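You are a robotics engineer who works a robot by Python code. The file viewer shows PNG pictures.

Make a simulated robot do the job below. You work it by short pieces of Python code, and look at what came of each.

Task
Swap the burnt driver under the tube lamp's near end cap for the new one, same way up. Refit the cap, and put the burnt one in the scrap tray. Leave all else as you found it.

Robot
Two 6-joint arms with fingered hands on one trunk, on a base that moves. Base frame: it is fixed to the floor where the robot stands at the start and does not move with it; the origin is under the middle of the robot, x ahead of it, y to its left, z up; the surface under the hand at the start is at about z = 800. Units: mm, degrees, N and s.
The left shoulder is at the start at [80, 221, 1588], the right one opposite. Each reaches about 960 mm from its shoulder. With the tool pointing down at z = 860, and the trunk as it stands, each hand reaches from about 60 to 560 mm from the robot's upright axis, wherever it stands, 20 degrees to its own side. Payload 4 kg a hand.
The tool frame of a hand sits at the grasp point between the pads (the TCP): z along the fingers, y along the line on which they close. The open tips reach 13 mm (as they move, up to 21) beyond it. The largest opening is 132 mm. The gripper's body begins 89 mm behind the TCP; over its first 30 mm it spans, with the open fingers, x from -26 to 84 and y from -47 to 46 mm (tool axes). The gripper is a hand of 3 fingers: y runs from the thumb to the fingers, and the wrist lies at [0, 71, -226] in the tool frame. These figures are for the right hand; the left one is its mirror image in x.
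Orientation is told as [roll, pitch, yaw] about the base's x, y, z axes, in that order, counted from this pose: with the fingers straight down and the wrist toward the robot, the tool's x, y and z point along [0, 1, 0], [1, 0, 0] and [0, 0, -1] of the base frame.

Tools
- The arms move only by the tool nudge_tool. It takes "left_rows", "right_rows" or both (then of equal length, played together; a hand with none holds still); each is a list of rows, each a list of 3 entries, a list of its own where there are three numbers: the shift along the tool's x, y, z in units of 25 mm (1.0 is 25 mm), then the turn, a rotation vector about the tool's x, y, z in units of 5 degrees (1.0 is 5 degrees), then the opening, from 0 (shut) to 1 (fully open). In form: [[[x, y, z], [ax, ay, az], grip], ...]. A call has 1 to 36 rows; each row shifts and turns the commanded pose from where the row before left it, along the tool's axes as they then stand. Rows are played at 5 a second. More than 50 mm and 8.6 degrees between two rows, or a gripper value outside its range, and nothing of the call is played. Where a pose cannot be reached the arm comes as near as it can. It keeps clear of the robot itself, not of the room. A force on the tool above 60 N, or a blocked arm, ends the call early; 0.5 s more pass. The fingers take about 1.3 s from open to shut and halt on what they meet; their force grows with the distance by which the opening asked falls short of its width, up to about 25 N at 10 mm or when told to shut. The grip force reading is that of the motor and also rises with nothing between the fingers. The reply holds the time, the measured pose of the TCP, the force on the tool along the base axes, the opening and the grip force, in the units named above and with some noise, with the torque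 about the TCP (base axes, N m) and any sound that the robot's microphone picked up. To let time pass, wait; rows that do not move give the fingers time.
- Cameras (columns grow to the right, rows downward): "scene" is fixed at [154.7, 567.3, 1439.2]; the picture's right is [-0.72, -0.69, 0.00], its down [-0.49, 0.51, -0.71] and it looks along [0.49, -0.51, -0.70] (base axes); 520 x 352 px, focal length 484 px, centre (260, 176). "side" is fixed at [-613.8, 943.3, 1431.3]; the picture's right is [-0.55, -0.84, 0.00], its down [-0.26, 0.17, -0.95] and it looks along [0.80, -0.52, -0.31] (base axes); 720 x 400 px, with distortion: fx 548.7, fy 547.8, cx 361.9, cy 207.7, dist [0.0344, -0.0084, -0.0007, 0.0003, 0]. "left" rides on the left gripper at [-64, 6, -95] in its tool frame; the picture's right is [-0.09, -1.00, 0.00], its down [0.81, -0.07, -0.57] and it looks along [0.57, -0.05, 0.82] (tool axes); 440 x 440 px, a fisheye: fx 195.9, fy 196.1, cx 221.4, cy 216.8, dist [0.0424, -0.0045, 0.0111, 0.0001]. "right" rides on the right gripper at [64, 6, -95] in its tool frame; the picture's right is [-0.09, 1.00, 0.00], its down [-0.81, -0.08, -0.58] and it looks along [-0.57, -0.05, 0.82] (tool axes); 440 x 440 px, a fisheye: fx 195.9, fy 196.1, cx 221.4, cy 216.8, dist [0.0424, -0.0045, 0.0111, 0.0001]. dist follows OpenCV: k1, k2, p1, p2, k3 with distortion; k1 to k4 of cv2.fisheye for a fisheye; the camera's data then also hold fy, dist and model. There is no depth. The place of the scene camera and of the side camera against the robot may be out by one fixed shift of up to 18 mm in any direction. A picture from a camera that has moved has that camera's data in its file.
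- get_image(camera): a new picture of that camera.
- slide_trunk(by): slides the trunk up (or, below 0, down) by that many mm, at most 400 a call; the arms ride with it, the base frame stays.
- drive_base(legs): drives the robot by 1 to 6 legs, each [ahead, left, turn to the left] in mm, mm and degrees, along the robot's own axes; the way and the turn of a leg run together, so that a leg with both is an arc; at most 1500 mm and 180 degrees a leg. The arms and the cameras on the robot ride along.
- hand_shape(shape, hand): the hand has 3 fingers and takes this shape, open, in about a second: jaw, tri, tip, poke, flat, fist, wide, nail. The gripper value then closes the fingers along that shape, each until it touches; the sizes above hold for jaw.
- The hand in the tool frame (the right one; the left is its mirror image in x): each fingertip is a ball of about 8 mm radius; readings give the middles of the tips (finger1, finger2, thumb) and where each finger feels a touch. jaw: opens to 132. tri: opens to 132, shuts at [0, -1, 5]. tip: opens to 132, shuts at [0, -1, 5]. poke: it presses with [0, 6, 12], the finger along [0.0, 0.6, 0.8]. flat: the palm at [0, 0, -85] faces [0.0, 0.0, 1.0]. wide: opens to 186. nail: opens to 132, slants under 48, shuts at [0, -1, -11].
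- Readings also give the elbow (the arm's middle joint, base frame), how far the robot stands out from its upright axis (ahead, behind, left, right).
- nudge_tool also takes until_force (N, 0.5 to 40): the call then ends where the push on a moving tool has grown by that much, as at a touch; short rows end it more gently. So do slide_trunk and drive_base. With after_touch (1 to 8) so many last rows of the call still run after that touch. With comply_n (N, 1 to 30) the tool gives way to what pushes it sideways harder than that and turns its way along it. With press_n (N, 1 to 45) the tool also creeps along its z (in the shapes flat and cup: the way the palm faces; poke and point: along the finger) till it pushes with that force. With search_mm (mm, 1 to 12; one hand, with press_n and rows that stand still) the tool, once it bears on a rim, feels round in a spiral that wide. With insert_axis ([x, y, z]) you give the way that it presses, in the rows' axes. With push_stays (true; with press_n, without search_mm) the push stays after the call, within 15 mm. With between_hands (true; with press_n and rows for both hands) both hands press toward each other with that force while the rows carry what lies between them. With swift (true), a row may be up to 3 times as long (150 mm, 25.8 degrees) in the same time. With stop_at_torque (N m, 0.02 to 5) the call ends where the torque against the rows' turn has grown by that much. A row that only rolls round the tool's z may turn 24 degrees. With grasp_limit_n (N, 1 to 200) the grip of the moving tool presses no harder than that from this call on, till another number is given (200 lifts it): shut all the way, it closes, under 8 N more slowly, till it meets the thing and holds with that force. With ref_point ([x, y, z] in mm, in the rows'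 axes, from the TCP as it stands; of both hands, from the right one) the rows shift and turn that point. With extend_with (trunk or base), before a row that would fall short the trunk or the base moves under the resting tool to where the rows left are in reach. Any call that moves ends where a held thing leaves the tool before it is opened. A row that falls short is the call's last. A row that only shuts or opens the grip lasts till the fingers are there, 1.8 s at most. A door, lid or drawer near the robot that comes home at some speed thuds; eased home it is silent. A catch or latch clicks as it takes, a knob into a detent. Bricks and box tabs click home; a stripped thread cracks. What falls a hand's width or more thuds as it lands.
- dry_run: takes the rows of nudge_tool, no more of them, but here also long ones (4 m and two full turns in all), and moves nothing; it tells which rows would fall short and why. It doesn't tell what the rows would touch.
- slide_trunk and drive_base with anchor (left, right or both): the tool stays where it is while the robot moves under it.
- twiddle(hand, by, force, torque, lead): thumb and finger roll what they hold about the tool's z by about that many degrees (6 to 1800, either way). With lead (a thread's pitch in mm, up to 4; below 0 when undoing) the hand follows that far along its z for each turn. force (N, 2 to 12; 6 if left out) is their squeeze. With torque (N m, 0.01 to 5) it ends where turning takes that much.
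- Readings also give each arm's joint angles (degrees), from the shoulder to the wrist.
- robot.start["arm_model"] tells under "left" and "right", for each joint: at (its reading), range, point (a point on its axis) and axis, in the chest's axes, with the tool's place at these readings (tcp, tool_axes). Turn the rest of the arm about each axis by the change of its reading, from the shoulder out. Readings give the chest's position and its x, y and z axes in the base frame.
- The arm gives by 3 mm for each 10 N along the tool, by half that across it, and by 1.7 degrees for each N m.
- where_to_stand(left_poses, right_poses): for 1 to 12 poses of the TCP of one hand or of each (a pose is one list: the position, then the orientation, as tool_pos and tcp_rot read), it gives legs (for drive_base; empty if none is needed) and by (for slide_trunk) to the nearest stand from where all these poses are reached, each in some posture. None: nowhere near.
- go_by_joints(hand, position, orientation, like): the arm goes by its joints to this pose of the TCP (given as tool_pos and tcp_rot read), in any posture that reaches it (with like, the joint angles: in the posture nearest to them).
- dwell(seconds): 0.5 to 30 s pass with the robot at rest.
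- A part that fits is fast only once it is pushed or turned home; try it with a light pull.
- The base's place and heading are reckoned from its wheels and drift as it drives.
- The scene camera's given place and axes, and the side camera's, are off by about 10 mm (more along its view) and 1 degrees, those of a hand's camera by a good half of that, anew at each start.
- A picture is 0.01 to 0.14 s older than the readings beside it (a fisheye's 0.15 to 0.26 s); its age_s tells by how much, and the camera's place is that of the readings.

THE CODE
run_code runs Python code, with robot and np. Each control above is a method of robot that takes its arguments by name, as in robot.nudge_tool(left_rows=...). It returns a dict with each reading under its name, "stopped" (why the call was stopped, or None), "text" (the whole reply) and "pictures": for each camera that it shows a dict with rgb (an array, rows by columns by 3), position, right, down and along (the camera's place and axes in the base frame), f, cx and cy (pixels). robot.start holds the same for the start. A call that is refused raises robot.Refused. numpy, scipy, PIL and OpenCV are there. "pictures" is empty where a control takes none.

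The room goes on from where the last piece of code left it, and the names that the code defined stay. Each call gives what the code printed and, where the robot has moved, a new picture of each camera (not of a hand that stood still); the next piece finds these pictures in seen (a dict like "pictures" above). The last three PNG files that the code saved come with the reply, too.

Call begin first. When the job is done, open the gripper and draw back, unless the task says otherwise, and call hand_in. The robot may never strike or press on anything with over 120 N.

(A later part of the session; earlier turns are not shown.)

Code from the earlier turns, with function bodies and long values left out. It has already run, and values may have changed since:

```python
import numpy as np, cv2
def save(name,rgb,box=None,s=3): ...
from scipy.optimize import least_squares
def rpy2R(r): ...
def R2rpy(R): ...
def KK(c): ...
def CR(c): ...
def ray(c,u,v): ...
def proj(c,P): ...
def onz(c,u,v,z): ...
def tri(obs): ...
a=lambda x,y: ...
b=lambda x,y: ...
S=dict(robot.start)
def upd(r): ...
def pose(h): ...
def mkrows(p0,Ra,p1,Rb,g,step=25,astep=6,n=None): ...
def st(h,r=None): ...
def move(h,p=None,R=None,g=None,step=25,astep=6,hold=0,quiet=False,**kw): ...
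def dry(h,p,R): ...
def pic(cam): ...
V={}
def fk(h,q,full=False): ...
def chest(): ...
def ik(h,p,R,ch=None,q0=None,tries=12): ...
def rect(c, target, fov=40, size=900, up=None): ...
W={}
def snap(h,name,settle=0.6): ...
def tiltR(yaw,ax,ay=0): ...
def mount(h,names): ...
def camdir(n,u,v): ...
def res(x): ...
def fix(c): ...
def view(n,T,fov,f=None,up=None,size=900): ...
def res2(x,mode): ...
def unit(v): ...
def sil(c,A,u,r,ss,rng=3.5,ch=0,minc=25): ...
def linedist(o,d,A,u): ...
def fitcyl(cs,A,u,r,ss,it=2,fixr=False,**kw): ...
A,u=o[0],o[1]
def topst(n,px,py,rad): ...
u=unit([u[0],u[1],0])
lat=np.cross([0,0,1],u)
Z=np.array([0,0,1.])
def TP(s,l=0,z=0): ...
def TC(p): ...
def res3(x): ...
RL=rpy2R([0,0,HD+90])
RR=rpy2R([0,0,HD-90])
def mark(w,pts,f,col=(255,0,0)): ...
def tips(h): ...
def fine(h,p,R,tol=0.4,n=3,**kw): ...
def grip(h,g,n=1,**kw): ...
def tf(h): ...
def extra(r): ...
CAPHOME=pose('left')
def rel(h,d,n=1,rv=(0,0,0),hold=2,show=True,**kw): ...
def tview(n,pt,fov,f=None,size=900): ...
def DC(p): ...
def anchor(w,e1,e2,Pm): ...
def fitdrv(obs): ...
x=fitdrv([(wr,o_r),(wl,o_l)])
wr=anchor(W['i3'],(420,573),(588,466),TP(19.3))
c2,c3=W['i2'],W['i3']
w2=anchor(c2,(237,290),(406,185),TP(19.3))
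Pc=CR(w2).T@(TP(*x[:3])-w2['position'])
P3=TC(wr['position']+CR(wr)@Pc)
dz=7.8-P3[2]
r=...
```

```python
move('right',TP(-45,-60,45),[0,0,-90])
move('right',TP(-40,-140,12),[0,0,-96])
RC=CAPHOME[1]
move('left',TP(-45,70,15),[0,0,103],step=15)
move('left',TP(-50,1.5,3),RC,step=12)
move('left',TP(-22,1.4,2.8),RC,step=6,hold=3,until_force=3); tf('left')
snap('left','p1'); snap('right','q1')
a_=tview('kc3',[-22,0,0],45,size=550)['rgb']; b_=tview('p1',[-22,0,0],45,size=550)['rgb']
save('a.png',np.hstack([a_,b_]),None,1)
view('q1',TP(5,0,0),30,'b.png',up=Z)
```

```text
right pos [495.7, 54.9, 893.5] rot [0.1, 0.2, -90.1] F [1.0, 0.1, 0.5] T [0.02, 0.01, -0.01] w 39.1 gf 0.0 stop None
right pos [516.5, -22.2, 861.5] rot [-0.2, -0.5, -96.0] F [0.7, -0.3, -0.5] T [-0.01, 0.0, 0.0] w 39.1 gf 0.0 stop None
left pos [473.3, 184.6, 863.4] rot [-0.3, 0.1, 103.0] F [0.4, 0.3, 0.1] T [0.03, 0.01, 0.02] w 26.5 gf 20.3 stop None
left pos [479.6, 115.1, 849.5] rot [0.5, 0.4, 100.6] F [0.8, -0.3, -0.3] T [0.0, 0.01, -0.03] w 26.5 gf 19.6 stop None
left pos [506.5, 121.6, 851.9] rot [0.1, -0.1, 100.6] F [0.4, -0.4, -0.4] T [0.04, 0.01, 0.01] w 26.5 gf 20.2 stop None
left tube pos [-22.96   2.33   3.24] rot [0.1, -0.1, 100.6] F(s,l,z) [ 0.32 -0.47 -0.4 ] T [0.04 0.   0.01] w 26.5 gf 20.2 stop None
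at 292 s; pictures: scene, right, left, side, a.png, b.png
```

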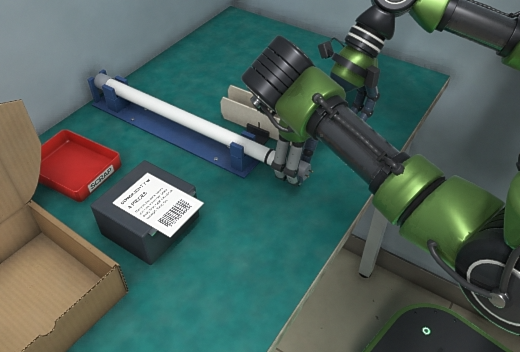

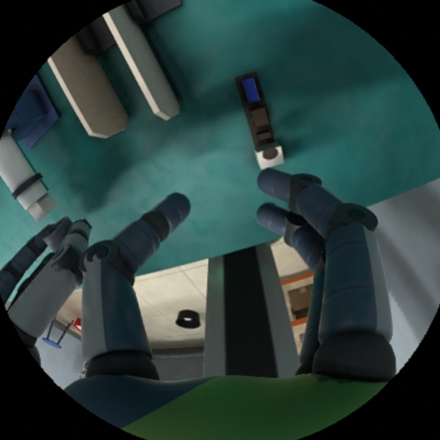

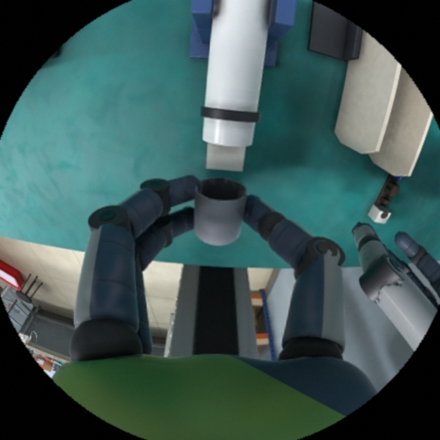

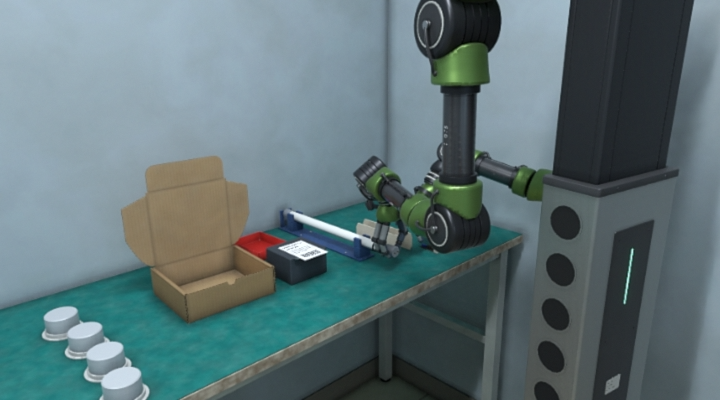

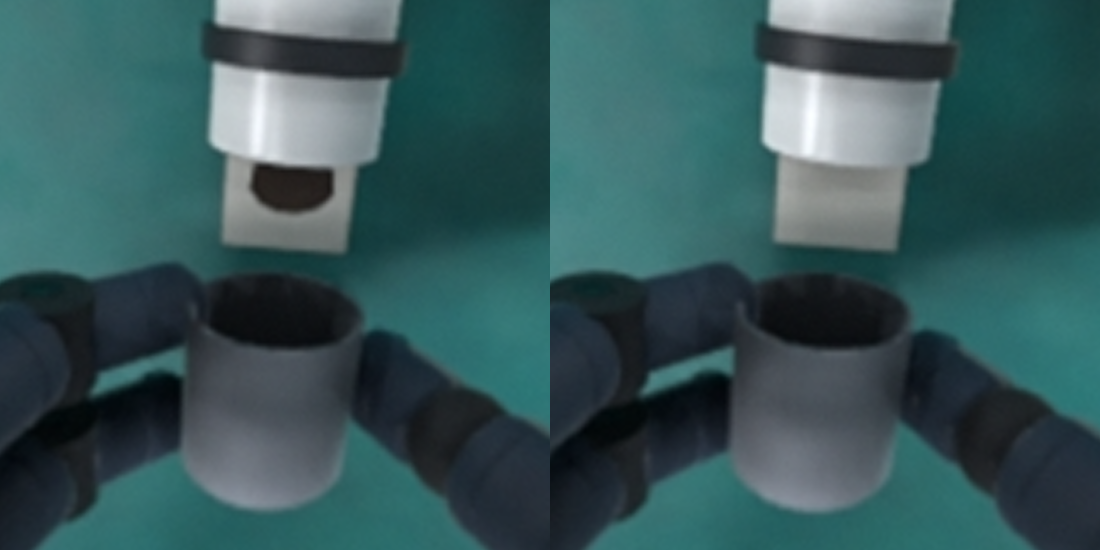

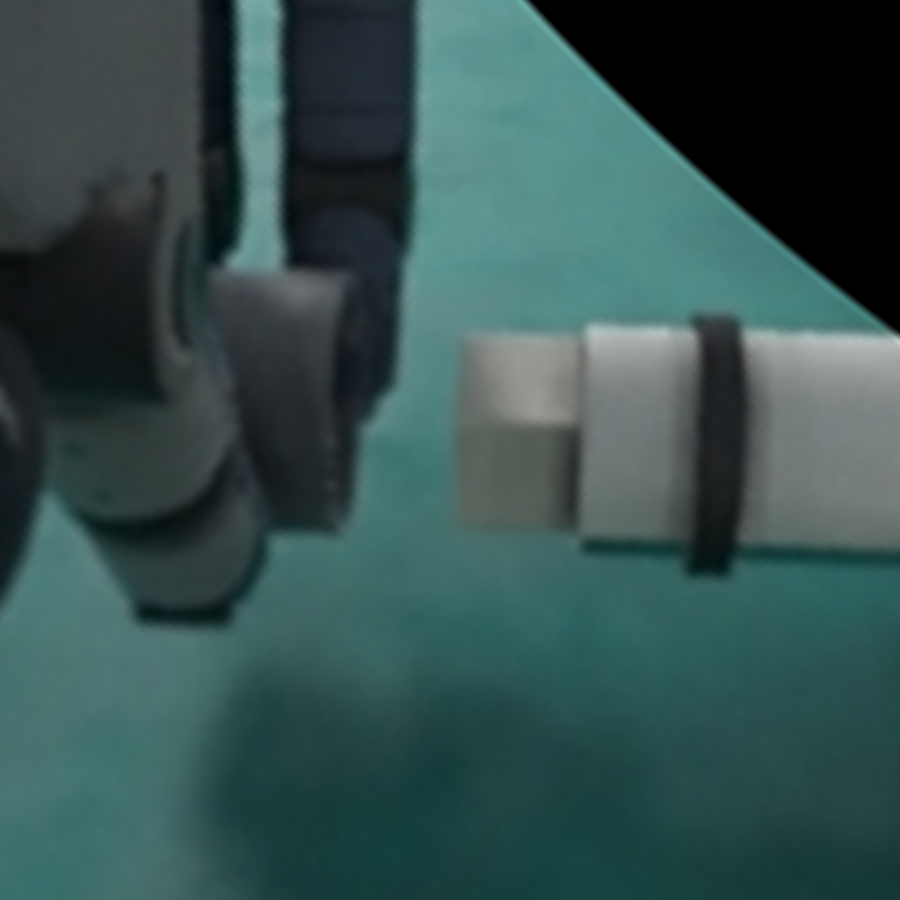

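```python
def tubeInTool(n,ss=list(range(22,30,2))+list(range(40,72,3)),r0=13.15):
    c=fix(V[n]); A1,u1=A.copy(),u.copy()
    for it in range(2):
        R_=sil(c,A1,u1,r0,ss,rng=3.0,minc=20)
        f=lambda x:np.r_[[linedist(o,d,A1+u1*45+lat*x[0]+Z*x[1],unit(u1+lat*x[2]/100))-r0 for o,d,_,_ in R_]]
        s=least_squares(f,np.zeros(3),loss='soft_l1',f_scale=0.2); xx=s.x
        un=unit(u1+lat*xx[2]/100); A1=A1+u1*45+lat*xx[0]+Z*xx[1]-un*45; u1=un
    a=c['tR'].T@(A1+u1*19.3-c['tp']); d=c['tR'].T@u1
    print(n,'mouth in tool',a,'dir deg',np.degrees(d[1]),np.degrees(d[2]),'n',len(R_),'rms',round(float(np.sqrt(np.mean(s.fun**2))),2),'tool',TC(c['tp']))
    return a,d
for n in ('k6','k7'): tubeInTool(n,ss=list(range(40,74,2)))
for n in ('kc0','kc1','kc2','kc3','p1'): tubeInTool(n)
wq=anchor(W['q1'],(585,323),(581,540),TP(19.3))
o,d1=ray(wq,345,270); _,d2=ray(wq,335,533); d=unit(d1+d2)
for l_ in (0,1,2): t_=(l_-TC(o)[1])/(d@lat); print('cap mouth',TC(o+d*t_),np.linalg.norm(d1-d2)*t_)
```

```text
k6 mouth in tool [-3.22 -0.16  0.34] dir deg 0.08825420692214053 -0.10046193206286601 n 34 rms 0.06 tool [16.08  0.5   2.34]
k7 mouth in tool [-8.74 -0.52  0.26] dir deg 0.13198274206446342 -0.10092111083231567 n 34 rms 0.06 tool [10.56  0.92  3.24]
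kc0 mouth in tool [-18.57  -0.59   2.09] dir deg 0.04289809653837628 -0.10029941082095618 n 30 rms 0.08 tool [0.74 0.63 2.94]
kc1 mouth in tool [-26.96  -1.04   2.04] dir deg 0.039939310496784626 -0.10027875802674933 n 30 rms 0.05 tool [-7.65  1.49  3.34]
kc2 mouth in tool [-33.69  -1.28   1.78] dir deg 0.14649679662241522 -0.1010223779758341 n 30 rms 0.05 tool [-14.38   1.94   2.34]
kc3 mouth in tool [-43.04  -0.88   1.25] dir deg 0.012951610201450841 -0.10009036730328986 n 30 rms 0.05 tool [-23.73   1.46   2.64]
p1 mouth in tool [-42.08  -1.25   2.26] dir deg -0.1784516547101599 -0.00031145720928345803 n 30 rms 0.05 tool [-22.78   2.2    3.34]
 shift [-0.76 -1.63 -2.3 ] dia 25.09756786840577
cap mouth [-8.93 -0.    2.84] 30.404609557265697
cap mouth [-9.08  1.    2.22] 30.58988828080507
cap mouth [-9.23  2.    1.59] 30.77516700434445
at 292 s; pictures: none, as the robot has not moved
```

```python
rel('left',[10,-0.9,-1.7],n=5,rv=(0,0,0),until_force=2.5,hold=3)
snap('left','p2'); snap('right','q2')
for n in ('k6','k7','kc0','kc1','p1','p2'): tubeInTool(n,ss=list(range(40,74,2)))
ims=[tview(n,[-12,0,0],36,size=450)['rgb'] for n in ('k7','kc0','kc2','p2')]
save('a.png',np.vstack([np.hstack(ims[:2]),np.hstack(ims[2:])]),None,1.1)
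view('q2',TP(12,0,0),22,'b.png',up=Z)
```

```text
left tube pos [-11.98   1.19   1.24] rot [0.0, -0.1, 100.6] F(s,l,z) [ 0.17 -0.74 -1.1 ] T [0.02 0.03 0.01] w 26.5 gf 19.7 stop None
k6 mouth in tool [-3.22 -0.16  0.34] dir deg 0.08825420692214053 -0.10046193206286601 n 34 rms 0.06 tool [16.08  0.5   2.34]
k7 mouth in tool [-8.74 -0.52  0.26] dir deg 0.13198274206446342 -0.10092111083231567 n 34 rms 0.06 tool [10.56  0.92  3.24]
kc0 mouth in tool [-18.57  -0.61   2.15] dir deg 0.09977403048592973 -0.10069636199354284 n 34 rms 0.04 tool [0.74 0.63 2.94]
kc1 mouth in tool [-26.96  -1.04   1.96] dir deg 0.05842385091180971 -0.10040777866906156 n 34 rms 0.04 tool [-7.65  1.49  3.34]
p1 mouth in tool [-42.08  -1.28   2.34] dir deg -0.1435160074062742 -0.00025048294019387046 n 34 rms 0.04 tool [-22.78   2.2    3.34]
p2 mouth in tool [-31.12  -0.02   0.96] dir deg -0.22078798932460916 -0.00038534812753649627 n 34 rms 0.04 tool [-11.82   0.95   1.44]
at 295 s; pictures: scene, left, side, a.png, b.png
```

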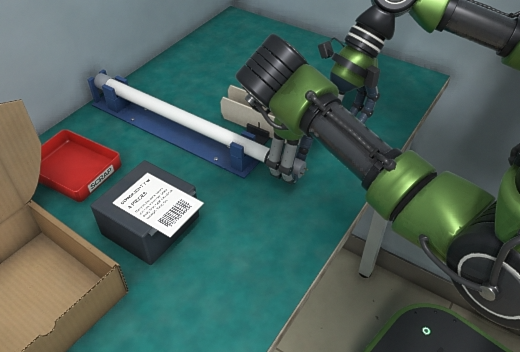

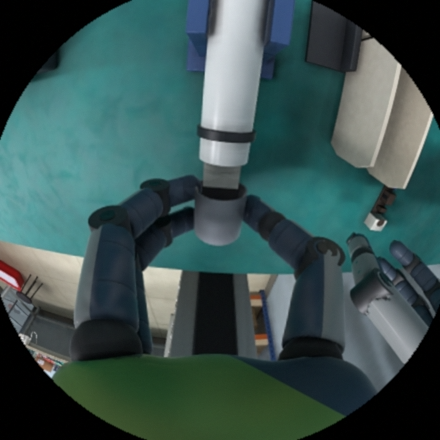

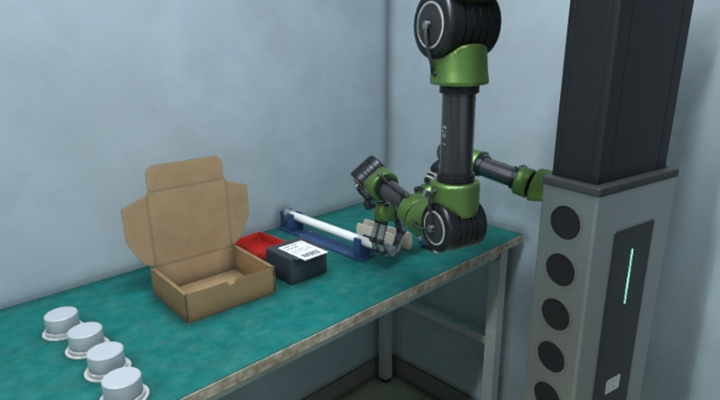

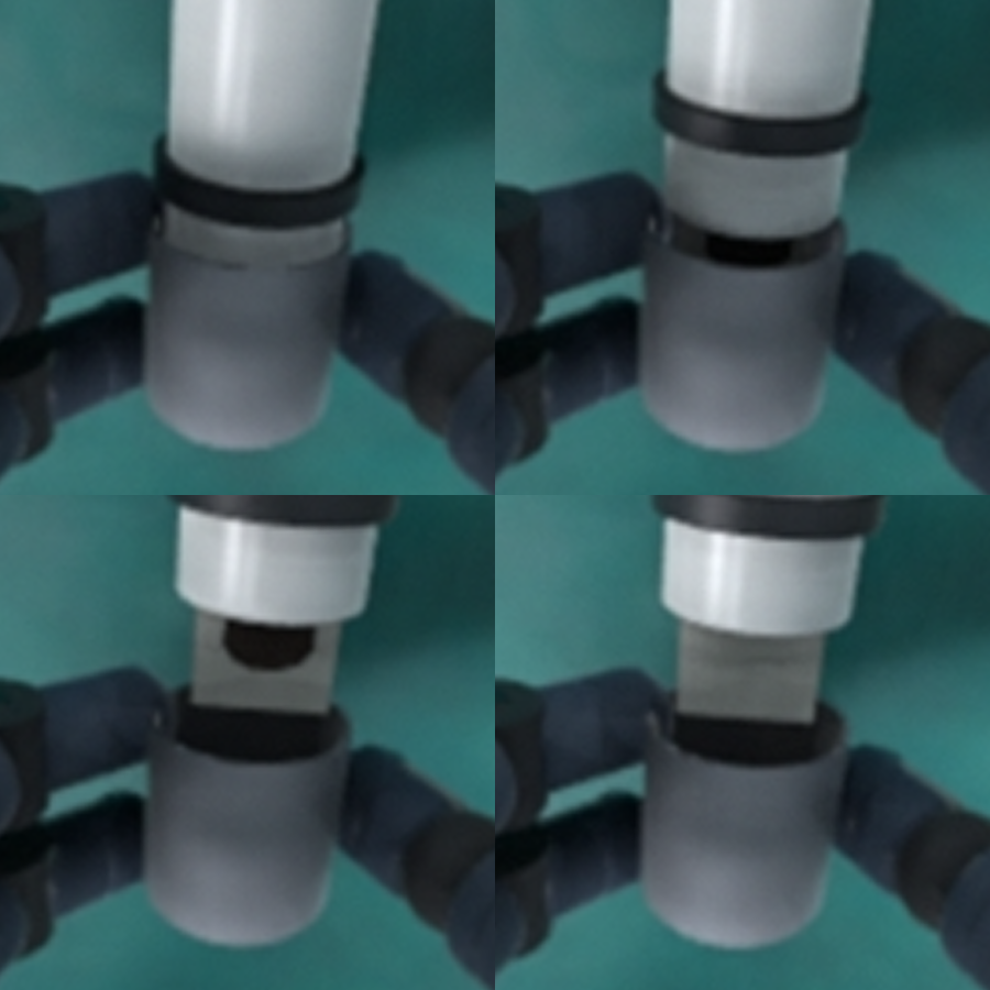

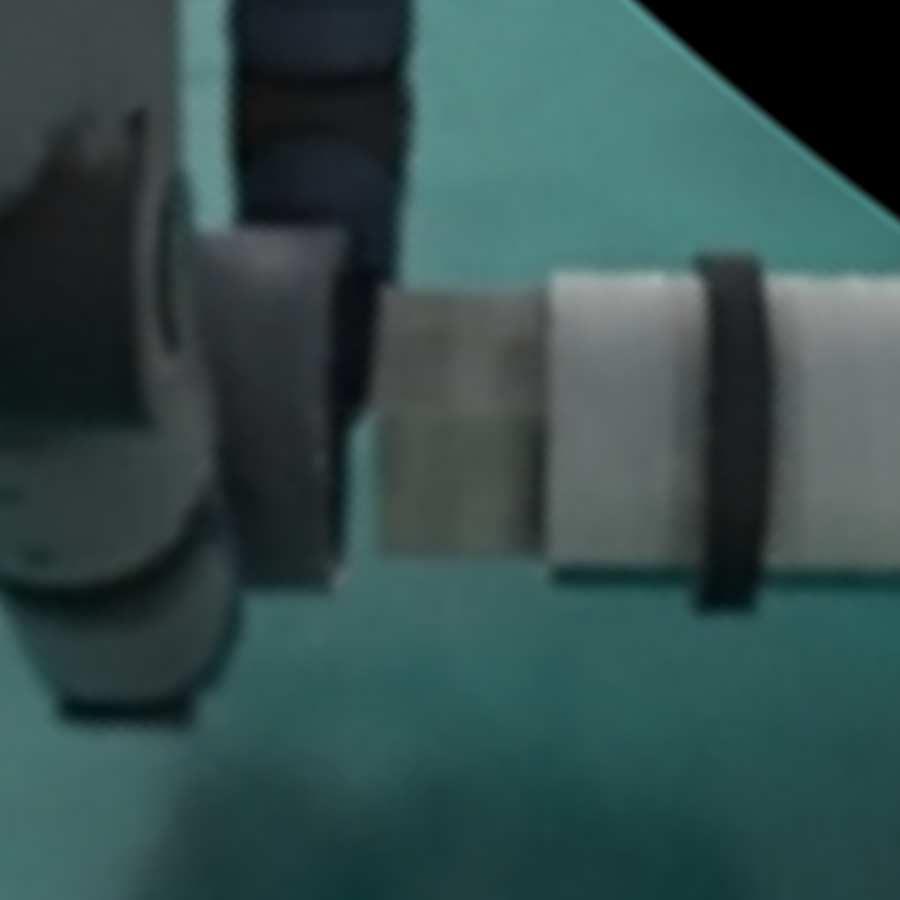

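```python
rel('left',[3,0.1,-0.9],n=2,until_force=2.5,hold=1)
rel('left',[11.5,0,0],n=8,until_force=2.5,hold=3)
snap('left','p3'); snap('right','q3')
tubeInTool('p3',ss=list(range(40,74,2)))
ims=[tview(n,[-12,0,0],36,size=450)['rgb'] for n in ('kc0','p3')]
save('a.png',np.hstack(ims),None,1.2)
view('q3',TP(15,0,0),22,'b.png',up=Z)
```

```text
left tube pos [-9.31 -0.33  1.94] rot [0.1, -0.1, 100.6] F(s,l,z) [ 0.2  -0.04  0.2 ] T [-0.03 -0.01  0.01] w 26.5 gf 20.1 stop None
left tube pos [1.   0.38 1.44] rot [0.1, -0.1, 100.6] F(s,l,z) [-0.46 -0.83 -0.3 ] T [ 0.02 -0.    0.  ] w 26.5 gf 20.0 stop None
p3 mouth in tool [-18.21   0.08   0.54] dir deg -0.19006314181263953 -0.00033172309796038446 n 34 rms 0.06 tool [1.09 0.36 1.54]
at 300 s; pictures: scene, left, side, a.png, b.png
```

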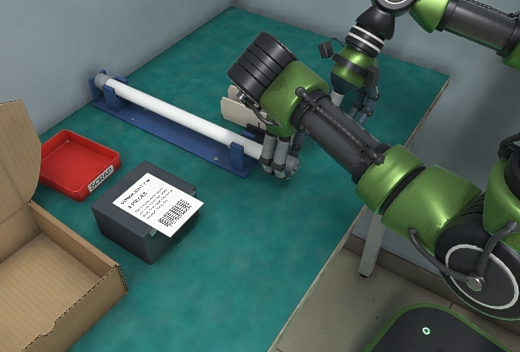

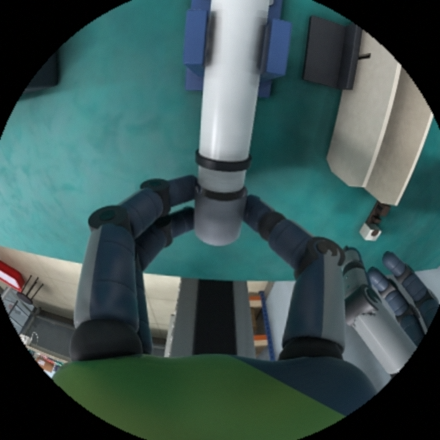

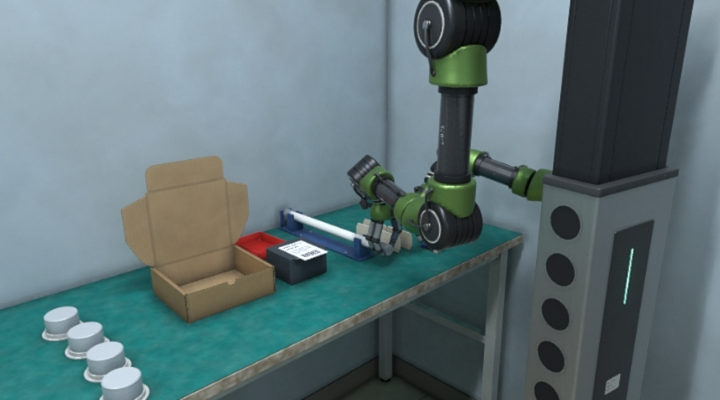

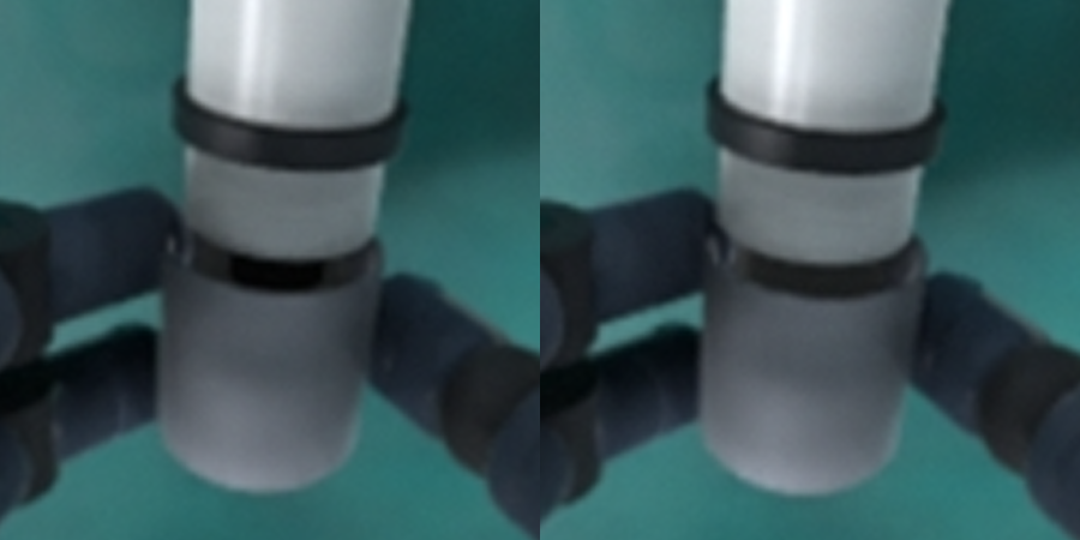

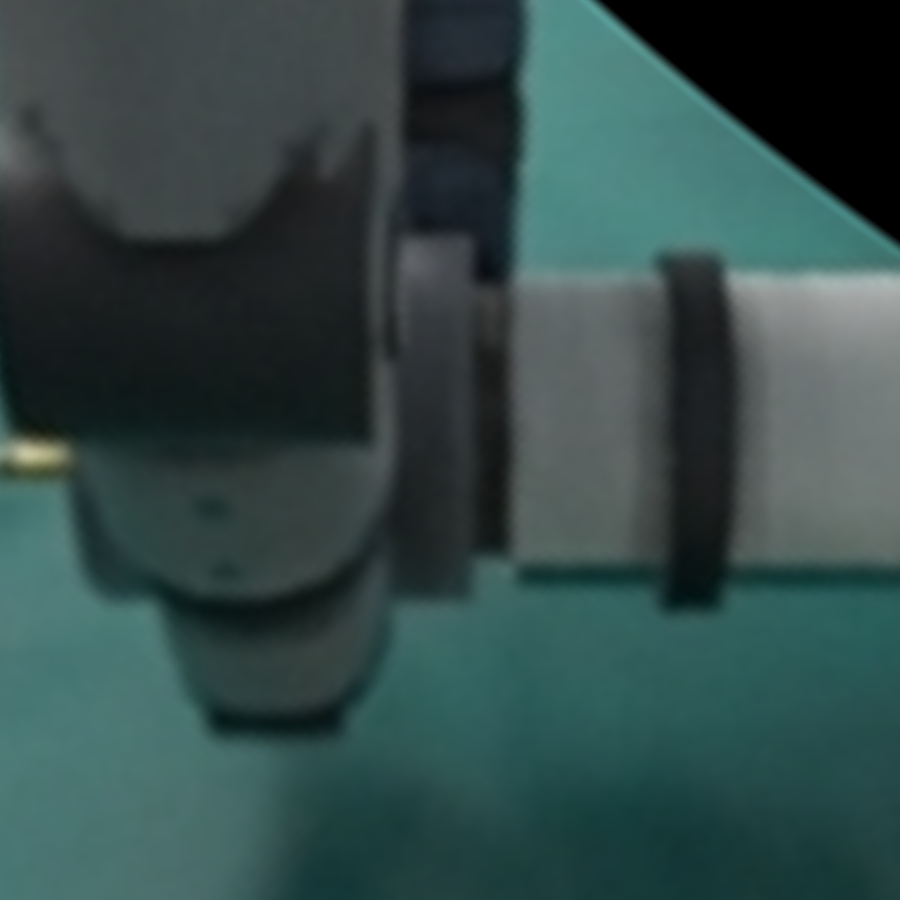

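```python
r=rel('left',[2,0.2,-0.7],n=2,until_force=3,hold=1)
if not r['stopped']: r=rel('left',[9,0,0],n=9,until_force=3.5,hold=2)
extra(r)
snap('left','p4'); snap('right','q4')
tubeInTool('p4',ss=list(range(40,74,2)))
ims=[tview(n,[-12,0,0],36,size=450)['rgb'] for n in ('k7','p4')]
save('a.png',np.hstack(ims),None,1.2)
view('q4',TP(20,0,0),22,'b.png',up=Z)
```

```text
left tube pos [3.11 0.8  0.34] rot [0.1, -0.1, 100.6] F(s,l,z) [ 0.36 -0.27 -0.5 ] T [ 0.01 -0.02  0.  ] w 26.5 gf 19.7 stop None
left tube pos [12.99 -0.24 -0.56] rot [0.0, -0.1, 100.6] F(s,l,z) [0.22 0.06 0.9 ] T [ 0.02 -0.    0.01] w 26.5 gf 20.2 stop None
  > left_mean force: [-0.2, 0.29, 0.01]
  > left_touch: [[-12.6, 14.3, 2.7], [12.1, 13.9, 2.4], [-0.3, -15.2, 1.4]]
  > right_mean force: [0.17, -0.22, -0.29]
  > left joints allow a turn about the tool's z of: [40.0, -60.0]
p4 mouth in tool [-6.17 -0.37 -0.75] dir deg -0.13086320519958228 -0.00022839961195960555 n 34 rms 0.06 tool [13.13 -0.58 -0.36]
at 304 s; pictures: scene, left, side, a.png, b.png
```

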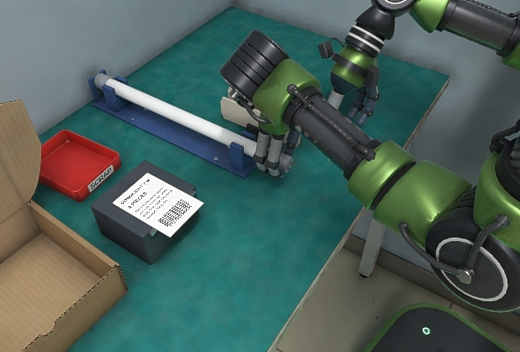

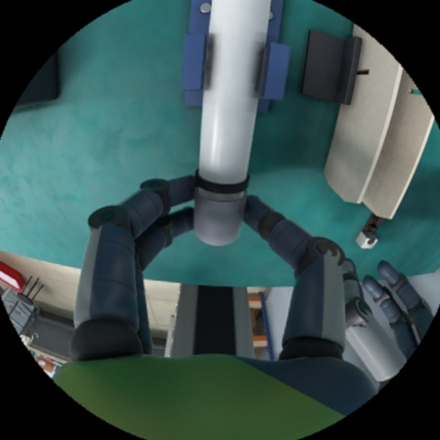

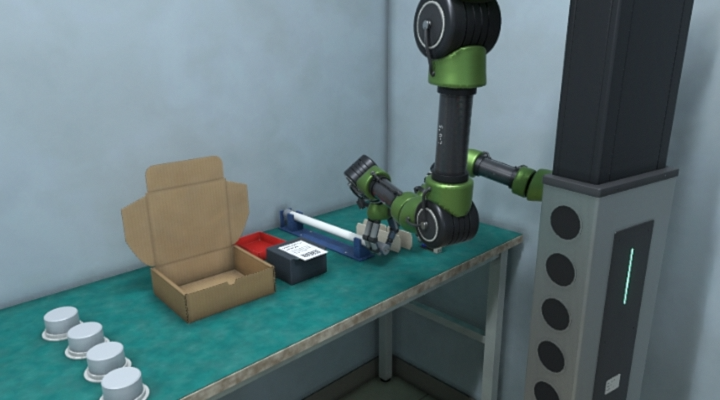

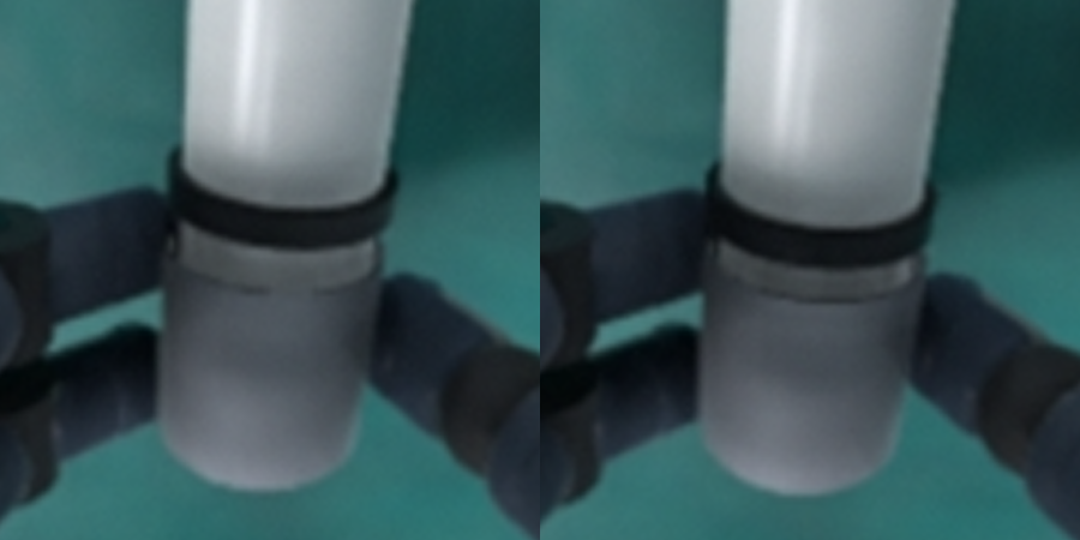

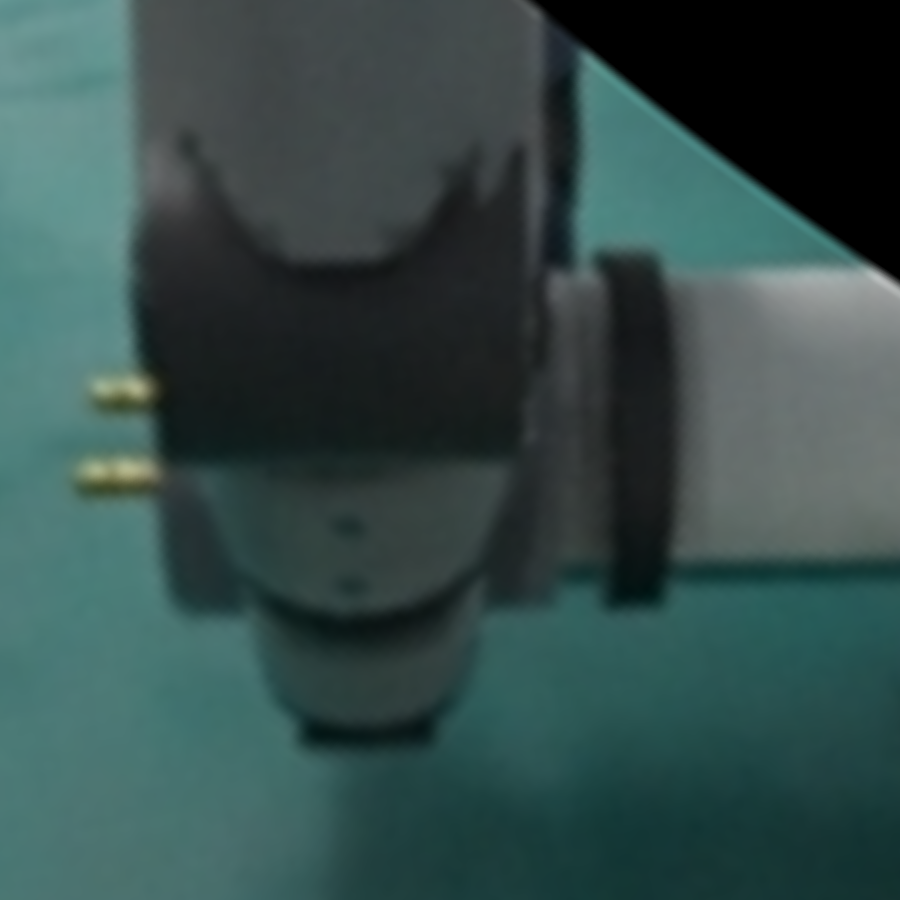

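```python
r=rel('left',[9,0,0.3],n=12,until_force=10,hold=2); extra(r)
snap('left','p5'); snap('right','q5'); tf('left')
ims=[tview(n,[-12,0,0],36,size=450)['rgb'] for n in ('k6','p5')]
save('a.png',np.hstack(ims),None,1.2)
view('q5',TP(20,0,0),22,'b.png',up=Z)
```

```text
left tube pos [18.43  0.06 -0.46] rot [0.3, 0.0, 100.6] F(s,l,z) [-7.    0.09 -1.5 ] T [ 0.02  0.03 -0.02] w 26.6 gf 19.4 stop None
  > left_mean force: [-7.86, -1.49, -0.43]
  > left_touch: [[-12.6, 13.8, 3.4], [11.8, 13.7, 3.6], [-0.3, -15.6, 1.8]]
  > right_mean force: [-0.11, -0.03, 0.08]
  > left joints allow a turn about the tool's z of: [40.0, -60.0]
left tube pos [18.53  0.04 -0.46] rot [0.3, 0.0, 100.6] F(s,l,z) [-8.3   0.23 -0.7 ] T [ 0.03 -0.02 -0.03] w 26.6 gf 19.9 stop None
at 308 s; pictures: scene, left, side, a.png, b.png
```

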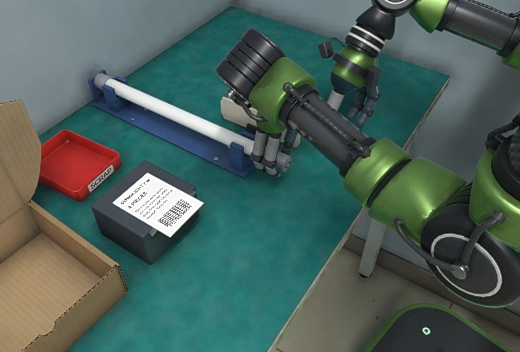

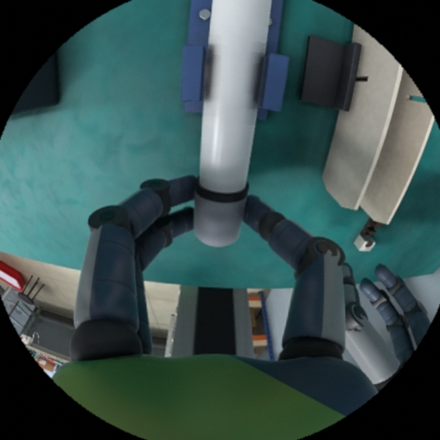

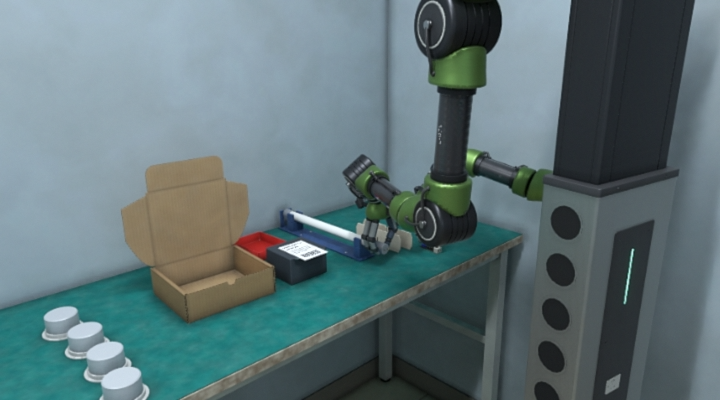

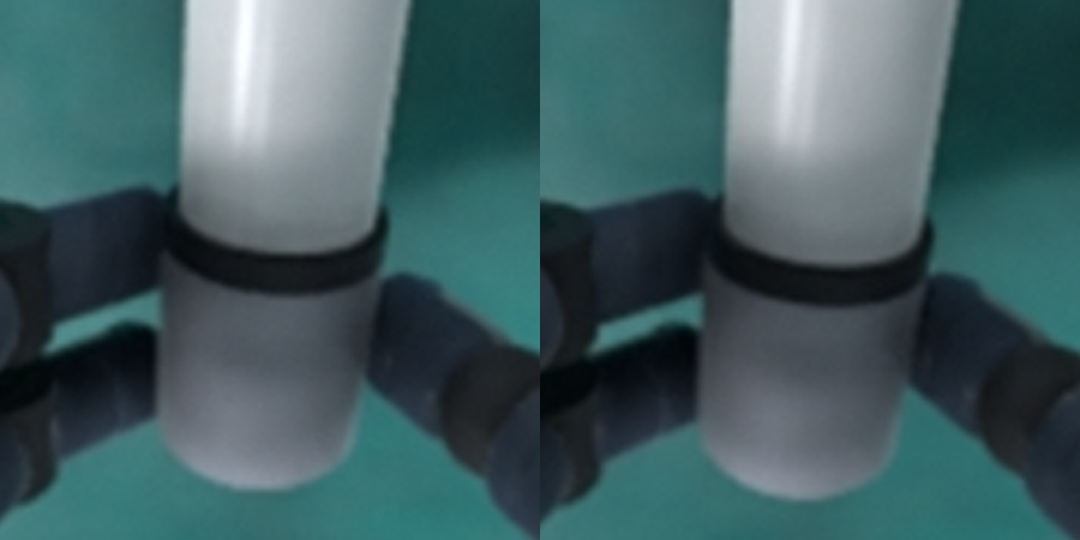

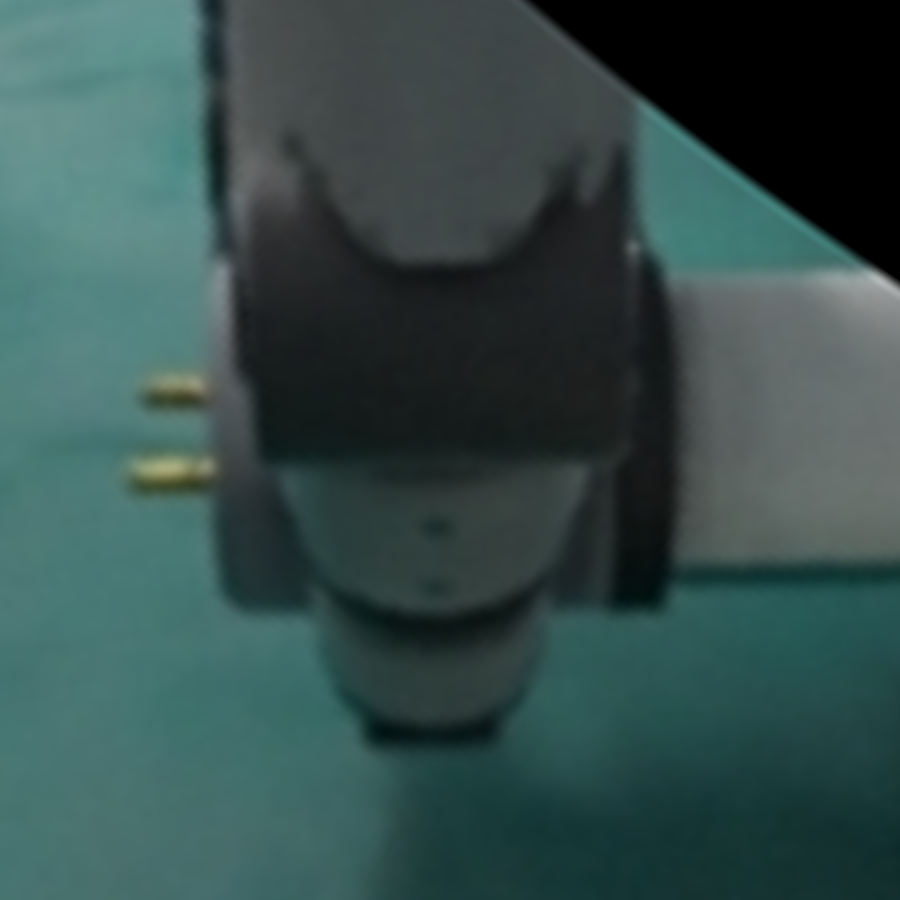

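```python
for i in range(6):
    r=rel('left',[1.2,0,0],n=2,hold=3); extra(r) if 'heard' in r['text'] else print([l for l in r['text'].split('\n') if 'left_mean' in l])
    if 'heard' in r['text'] or np.array(S['left_ft_force'])@u<-17: break
snap('left','p6'); snap('right','q6'); tf('left')
ims=[tview(n,[-12,0,0],36,size=450)['rgb'] for n in ('p5','p6')]
save('a.png',np.hstack(ims),None,1.2)
view('q6',TP(20,0,0),22,'b.png',up=Z)
```

```text
left tube pos [18.07  1.35 -0.06] rot [0.5, -0.1, 100.6] F(s,l,z) [-10.29  -0.61  -0.5 ] T [ 0.01 -0.    0.01] w 26.6 gf 20.2 stop None
  >> heard: snap
  > left_mean force: [-9.8, -2.48, -0.09]
  > left_touch: [[-11.7, 13.7, 3.1], [12.3, 14.3, 2.5], [0.1, -15.4, 2.9]]
  > right_mean force: [0.08, 0.03, -0.13]
  > left joints allow a turn about the tool's z of: [40.0, -60.0]
  > heard: snap
left tube pos [18.07  1.35 -0.06] rot [0.5, -0.1, 100.6] F(s,l,z) [-10.39  -0.08  -1.3 ] T [ 0.01  0.03 -0.01] w 26.6 gf 19.9 stop None
at 311 s; pictures: scene, side, a.png, b.png
```

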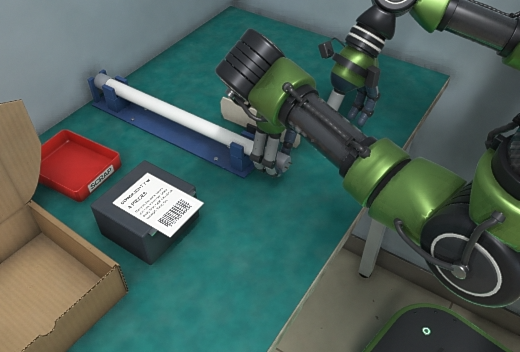

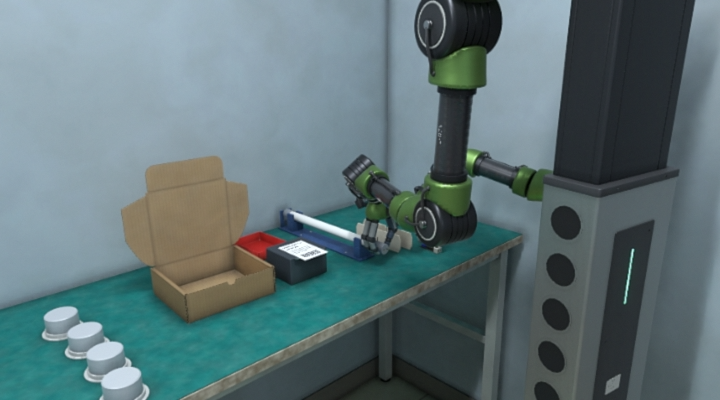

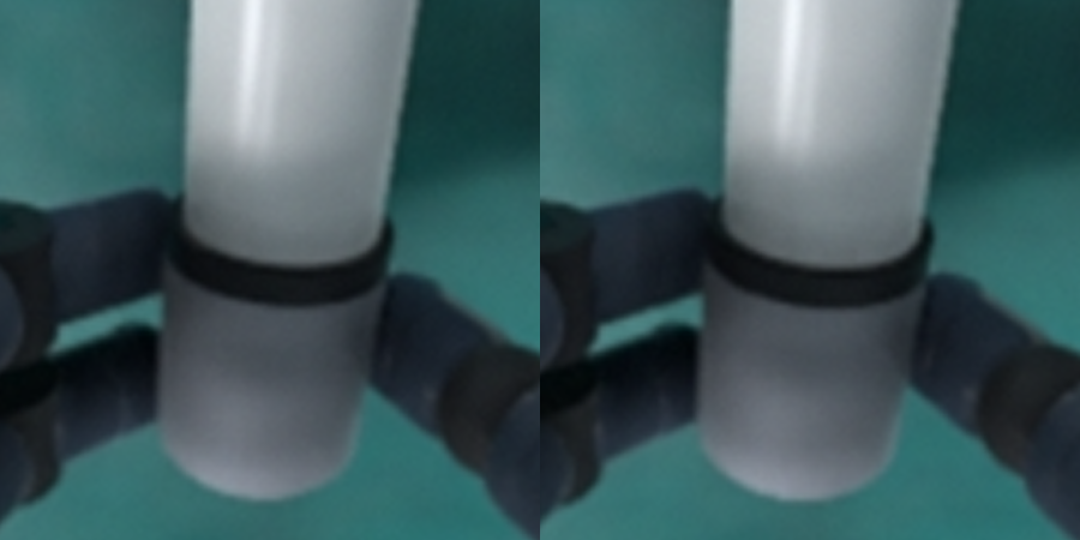

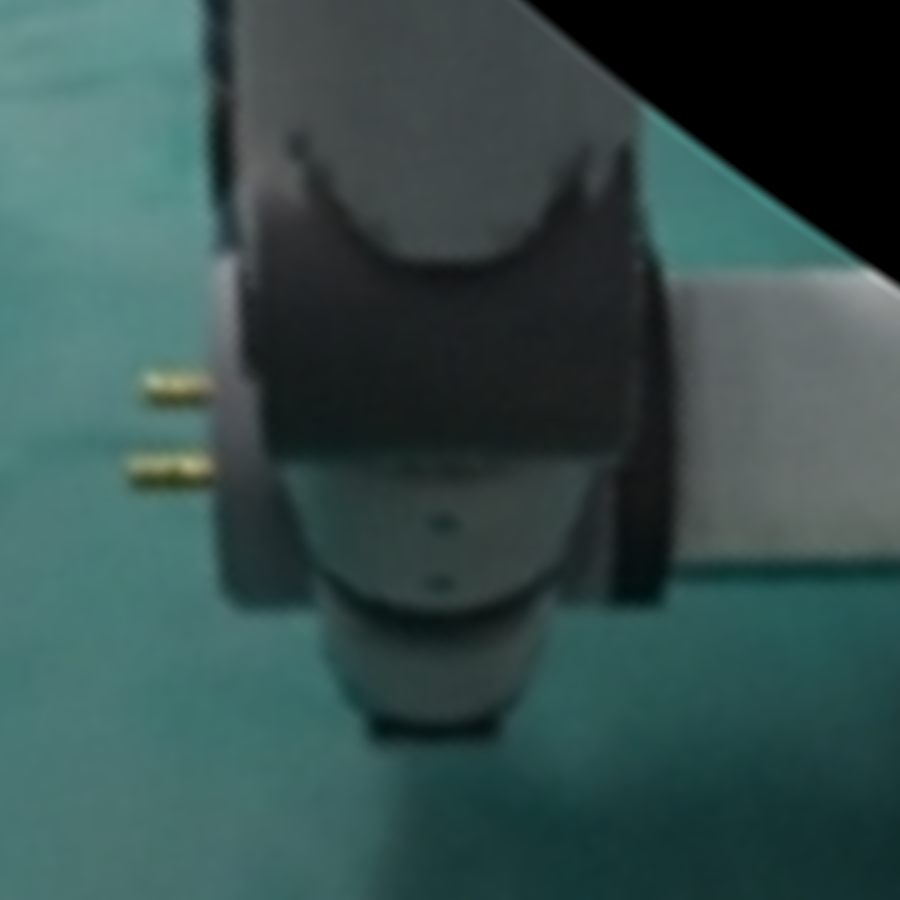

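```python
def meanF(h):
    r=upd(robot.dwell(seconds=0.8)); F=np.array(r.get(h+'_mean force',r[h+'_ft_force'])); return np.array([F@u,F@lat,F[2]])
rel('left',[-3,0,0],n=3); print(meanF('left'))
for i in range(7):
    F=meanF('left'); print('mean',F)
    if F[0]>1.3: break
    r=rel('left',[-0.8,0,0],n=2,hold=1)
    if 'heard' in r['text']: break
snap('left','p7')
ims=[tview(n,[-12,0,0],36,size=450)['rgb'] for n in ('k6','p7')]
save('a.png',np.hstack(ims),None,1.2)
```

```text
left tube pos [17.62  1.13 -0.06] rot [0.2, -0.1, 100.6] F(s,l,z) [-6.8  -0.45  0.1 ] T [0.01 0.02 0.02] w 26.6 gf 20.2 stop None
[-6.49 -0.66 -0.44]
mean [-6.48 -1.26 -0.47]
left tube pos [17.38 -0.66 -0.16] rot [0.2, -0.1, 100.6] F(s,l,z) [-4.53 -0.27 -0.7 ] T [ 0.    0.02 -0.05] w 26.7 gf 19.9 stop None
mean [-3.95 -0.06 -0.77]
left tube pos [17.27 -0.74 -0.06] rot [0.1, -0.1, 100.6] F(s,l,z) [-2.44  0.56 -0.4 ] T [ 0.    0.01 -0.02] w 26.7 gf 20.1 stop None
mean [-3.01 -0.03 -0.65]
left tube pos [17.08  0.41  0.04] rot [0.1, -0.1, 100.6] F(s,l,z) [-2.11 -0.42 -0.4 ] T [ 0.    0.   -0.03] w 26.7 gf 20.1 stop None
mean [-1.83  0.07 -0.33]
left tube pos [16.9   0.55  0.24] rot [0.1, 0.0, 100.7] F(s,l,z) [ 0.24 -0.35 -1.3 ] T [-0.   -0.01 -0.07] w 26.7 gf 20.3 stop None
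mean [ 0.26 -0.02 -0.9 ]
left tube pos [15.91  1.24  2.34] rot [0.1, 0.0, 100.7] F(s,l,z) [ 1.02  0.01 -0.3 ] T [-0.   -0.02 -0.04] w 26.7 gf 19.9 stop None
mean [ 0.33 -0.6  -0.62]
left tube pos [16.25  0.36  0.14] rot [0.1, 0.0, 100.7] F(s,l,z) [ 2.75 -0.52 -0.5 ] T [ 0.    0.02 -0.04] w 27.0 gf 19.9 stop None
mean [ 2.89 -0.18 -0.37]
at 323 s; pictures: scene, side, a.png
```

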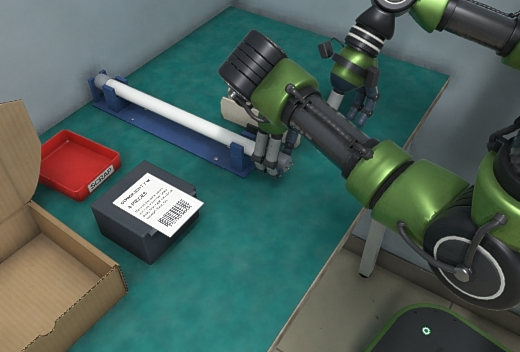

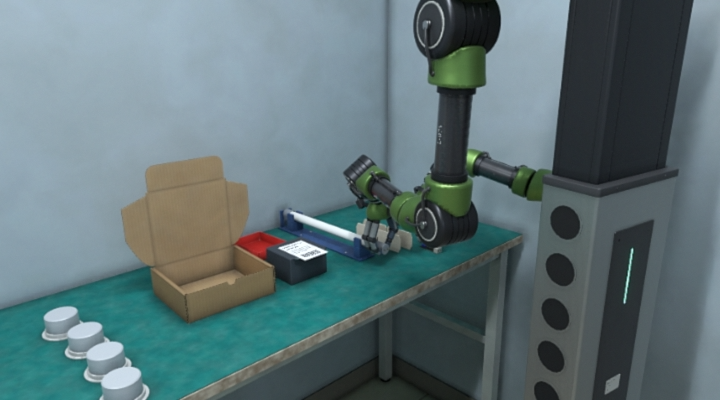

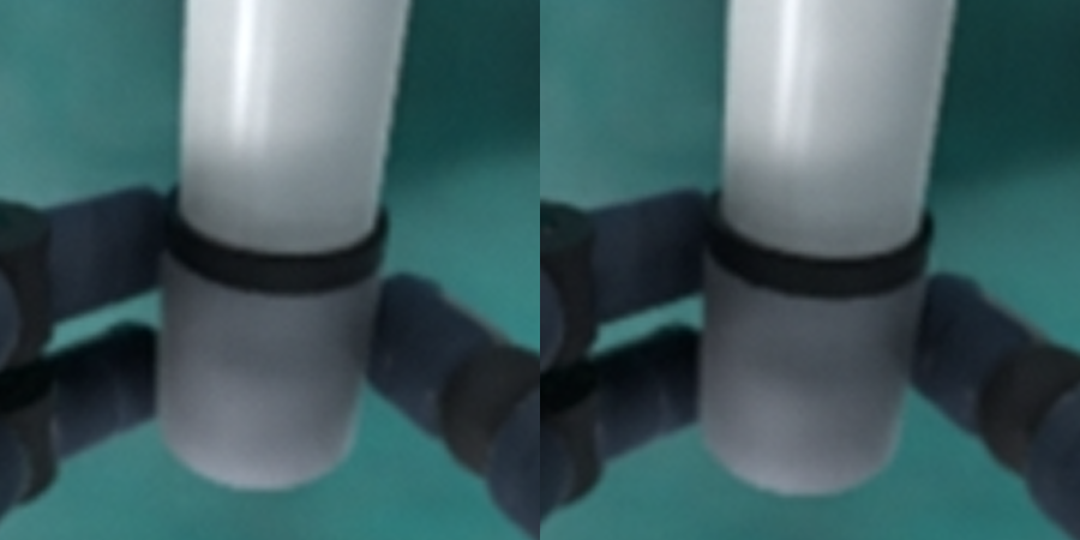

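```python
rel('left',[1.8,0,0],n=2); print(meanF('left'))
for g in (0.22,0.28,0.36,0.45):
    r=grip('left',g,2)
    if 'heard' in r['text']: extra(r)
tf('left')
r=rel('left',[0,0,45],n=6,until_force=4)
move('left',TP(-20,0,55),RL); snap('left','z1'); snap('right','z2')
a_=view('k1',TP(25),30,size=550)['rgb']; b_=view('z1',TP(25),30,size=550)['rgb']
save('a.png',np.hstack([a_,b_]),None,1); view('z2',TP(20,0,0),22,'b.png',up=Z)
view('z2',[540,-55,810],45,'c.png')
```

```text
left tube pos [16.76  0.37  0.34] rot [0.2, 0.0, 100.7] F(s,l,z) [ 0.22 -0.45 -0.8 ] T [ 0.01 -0.01 -0.04] w 27.0 gf 20.2 stop None
[-0.67  0.06 -0.4 ]
left tube pos [16.99  1.04  1.14] rot [0.1, 0.0, 100.7] F(s,l,z) [ 0.47  0.32 -0.3 ] T [0.   0.01 0.  ] w 58.8 gf 0.1 stop None
left tube pos [15.6   0.69 45.74] rot [0.1, 0.0, 100.7] F(s,l,z) [-0.26  0.25 -0.4 ] T [0.03 0.03 0.  ] w 58.9 gf 0.0 stop None
left pos [510.4, 119.6, 903.6] rot [0.1, 0.0, 100.7] F [0.0, 0.1, 0.0] T [0.02, -0.04, -0.02] w 58.9 gf 0.1 stop None
at 333 s; pictures: scene, left, side, a.png, b.png, c.png
```

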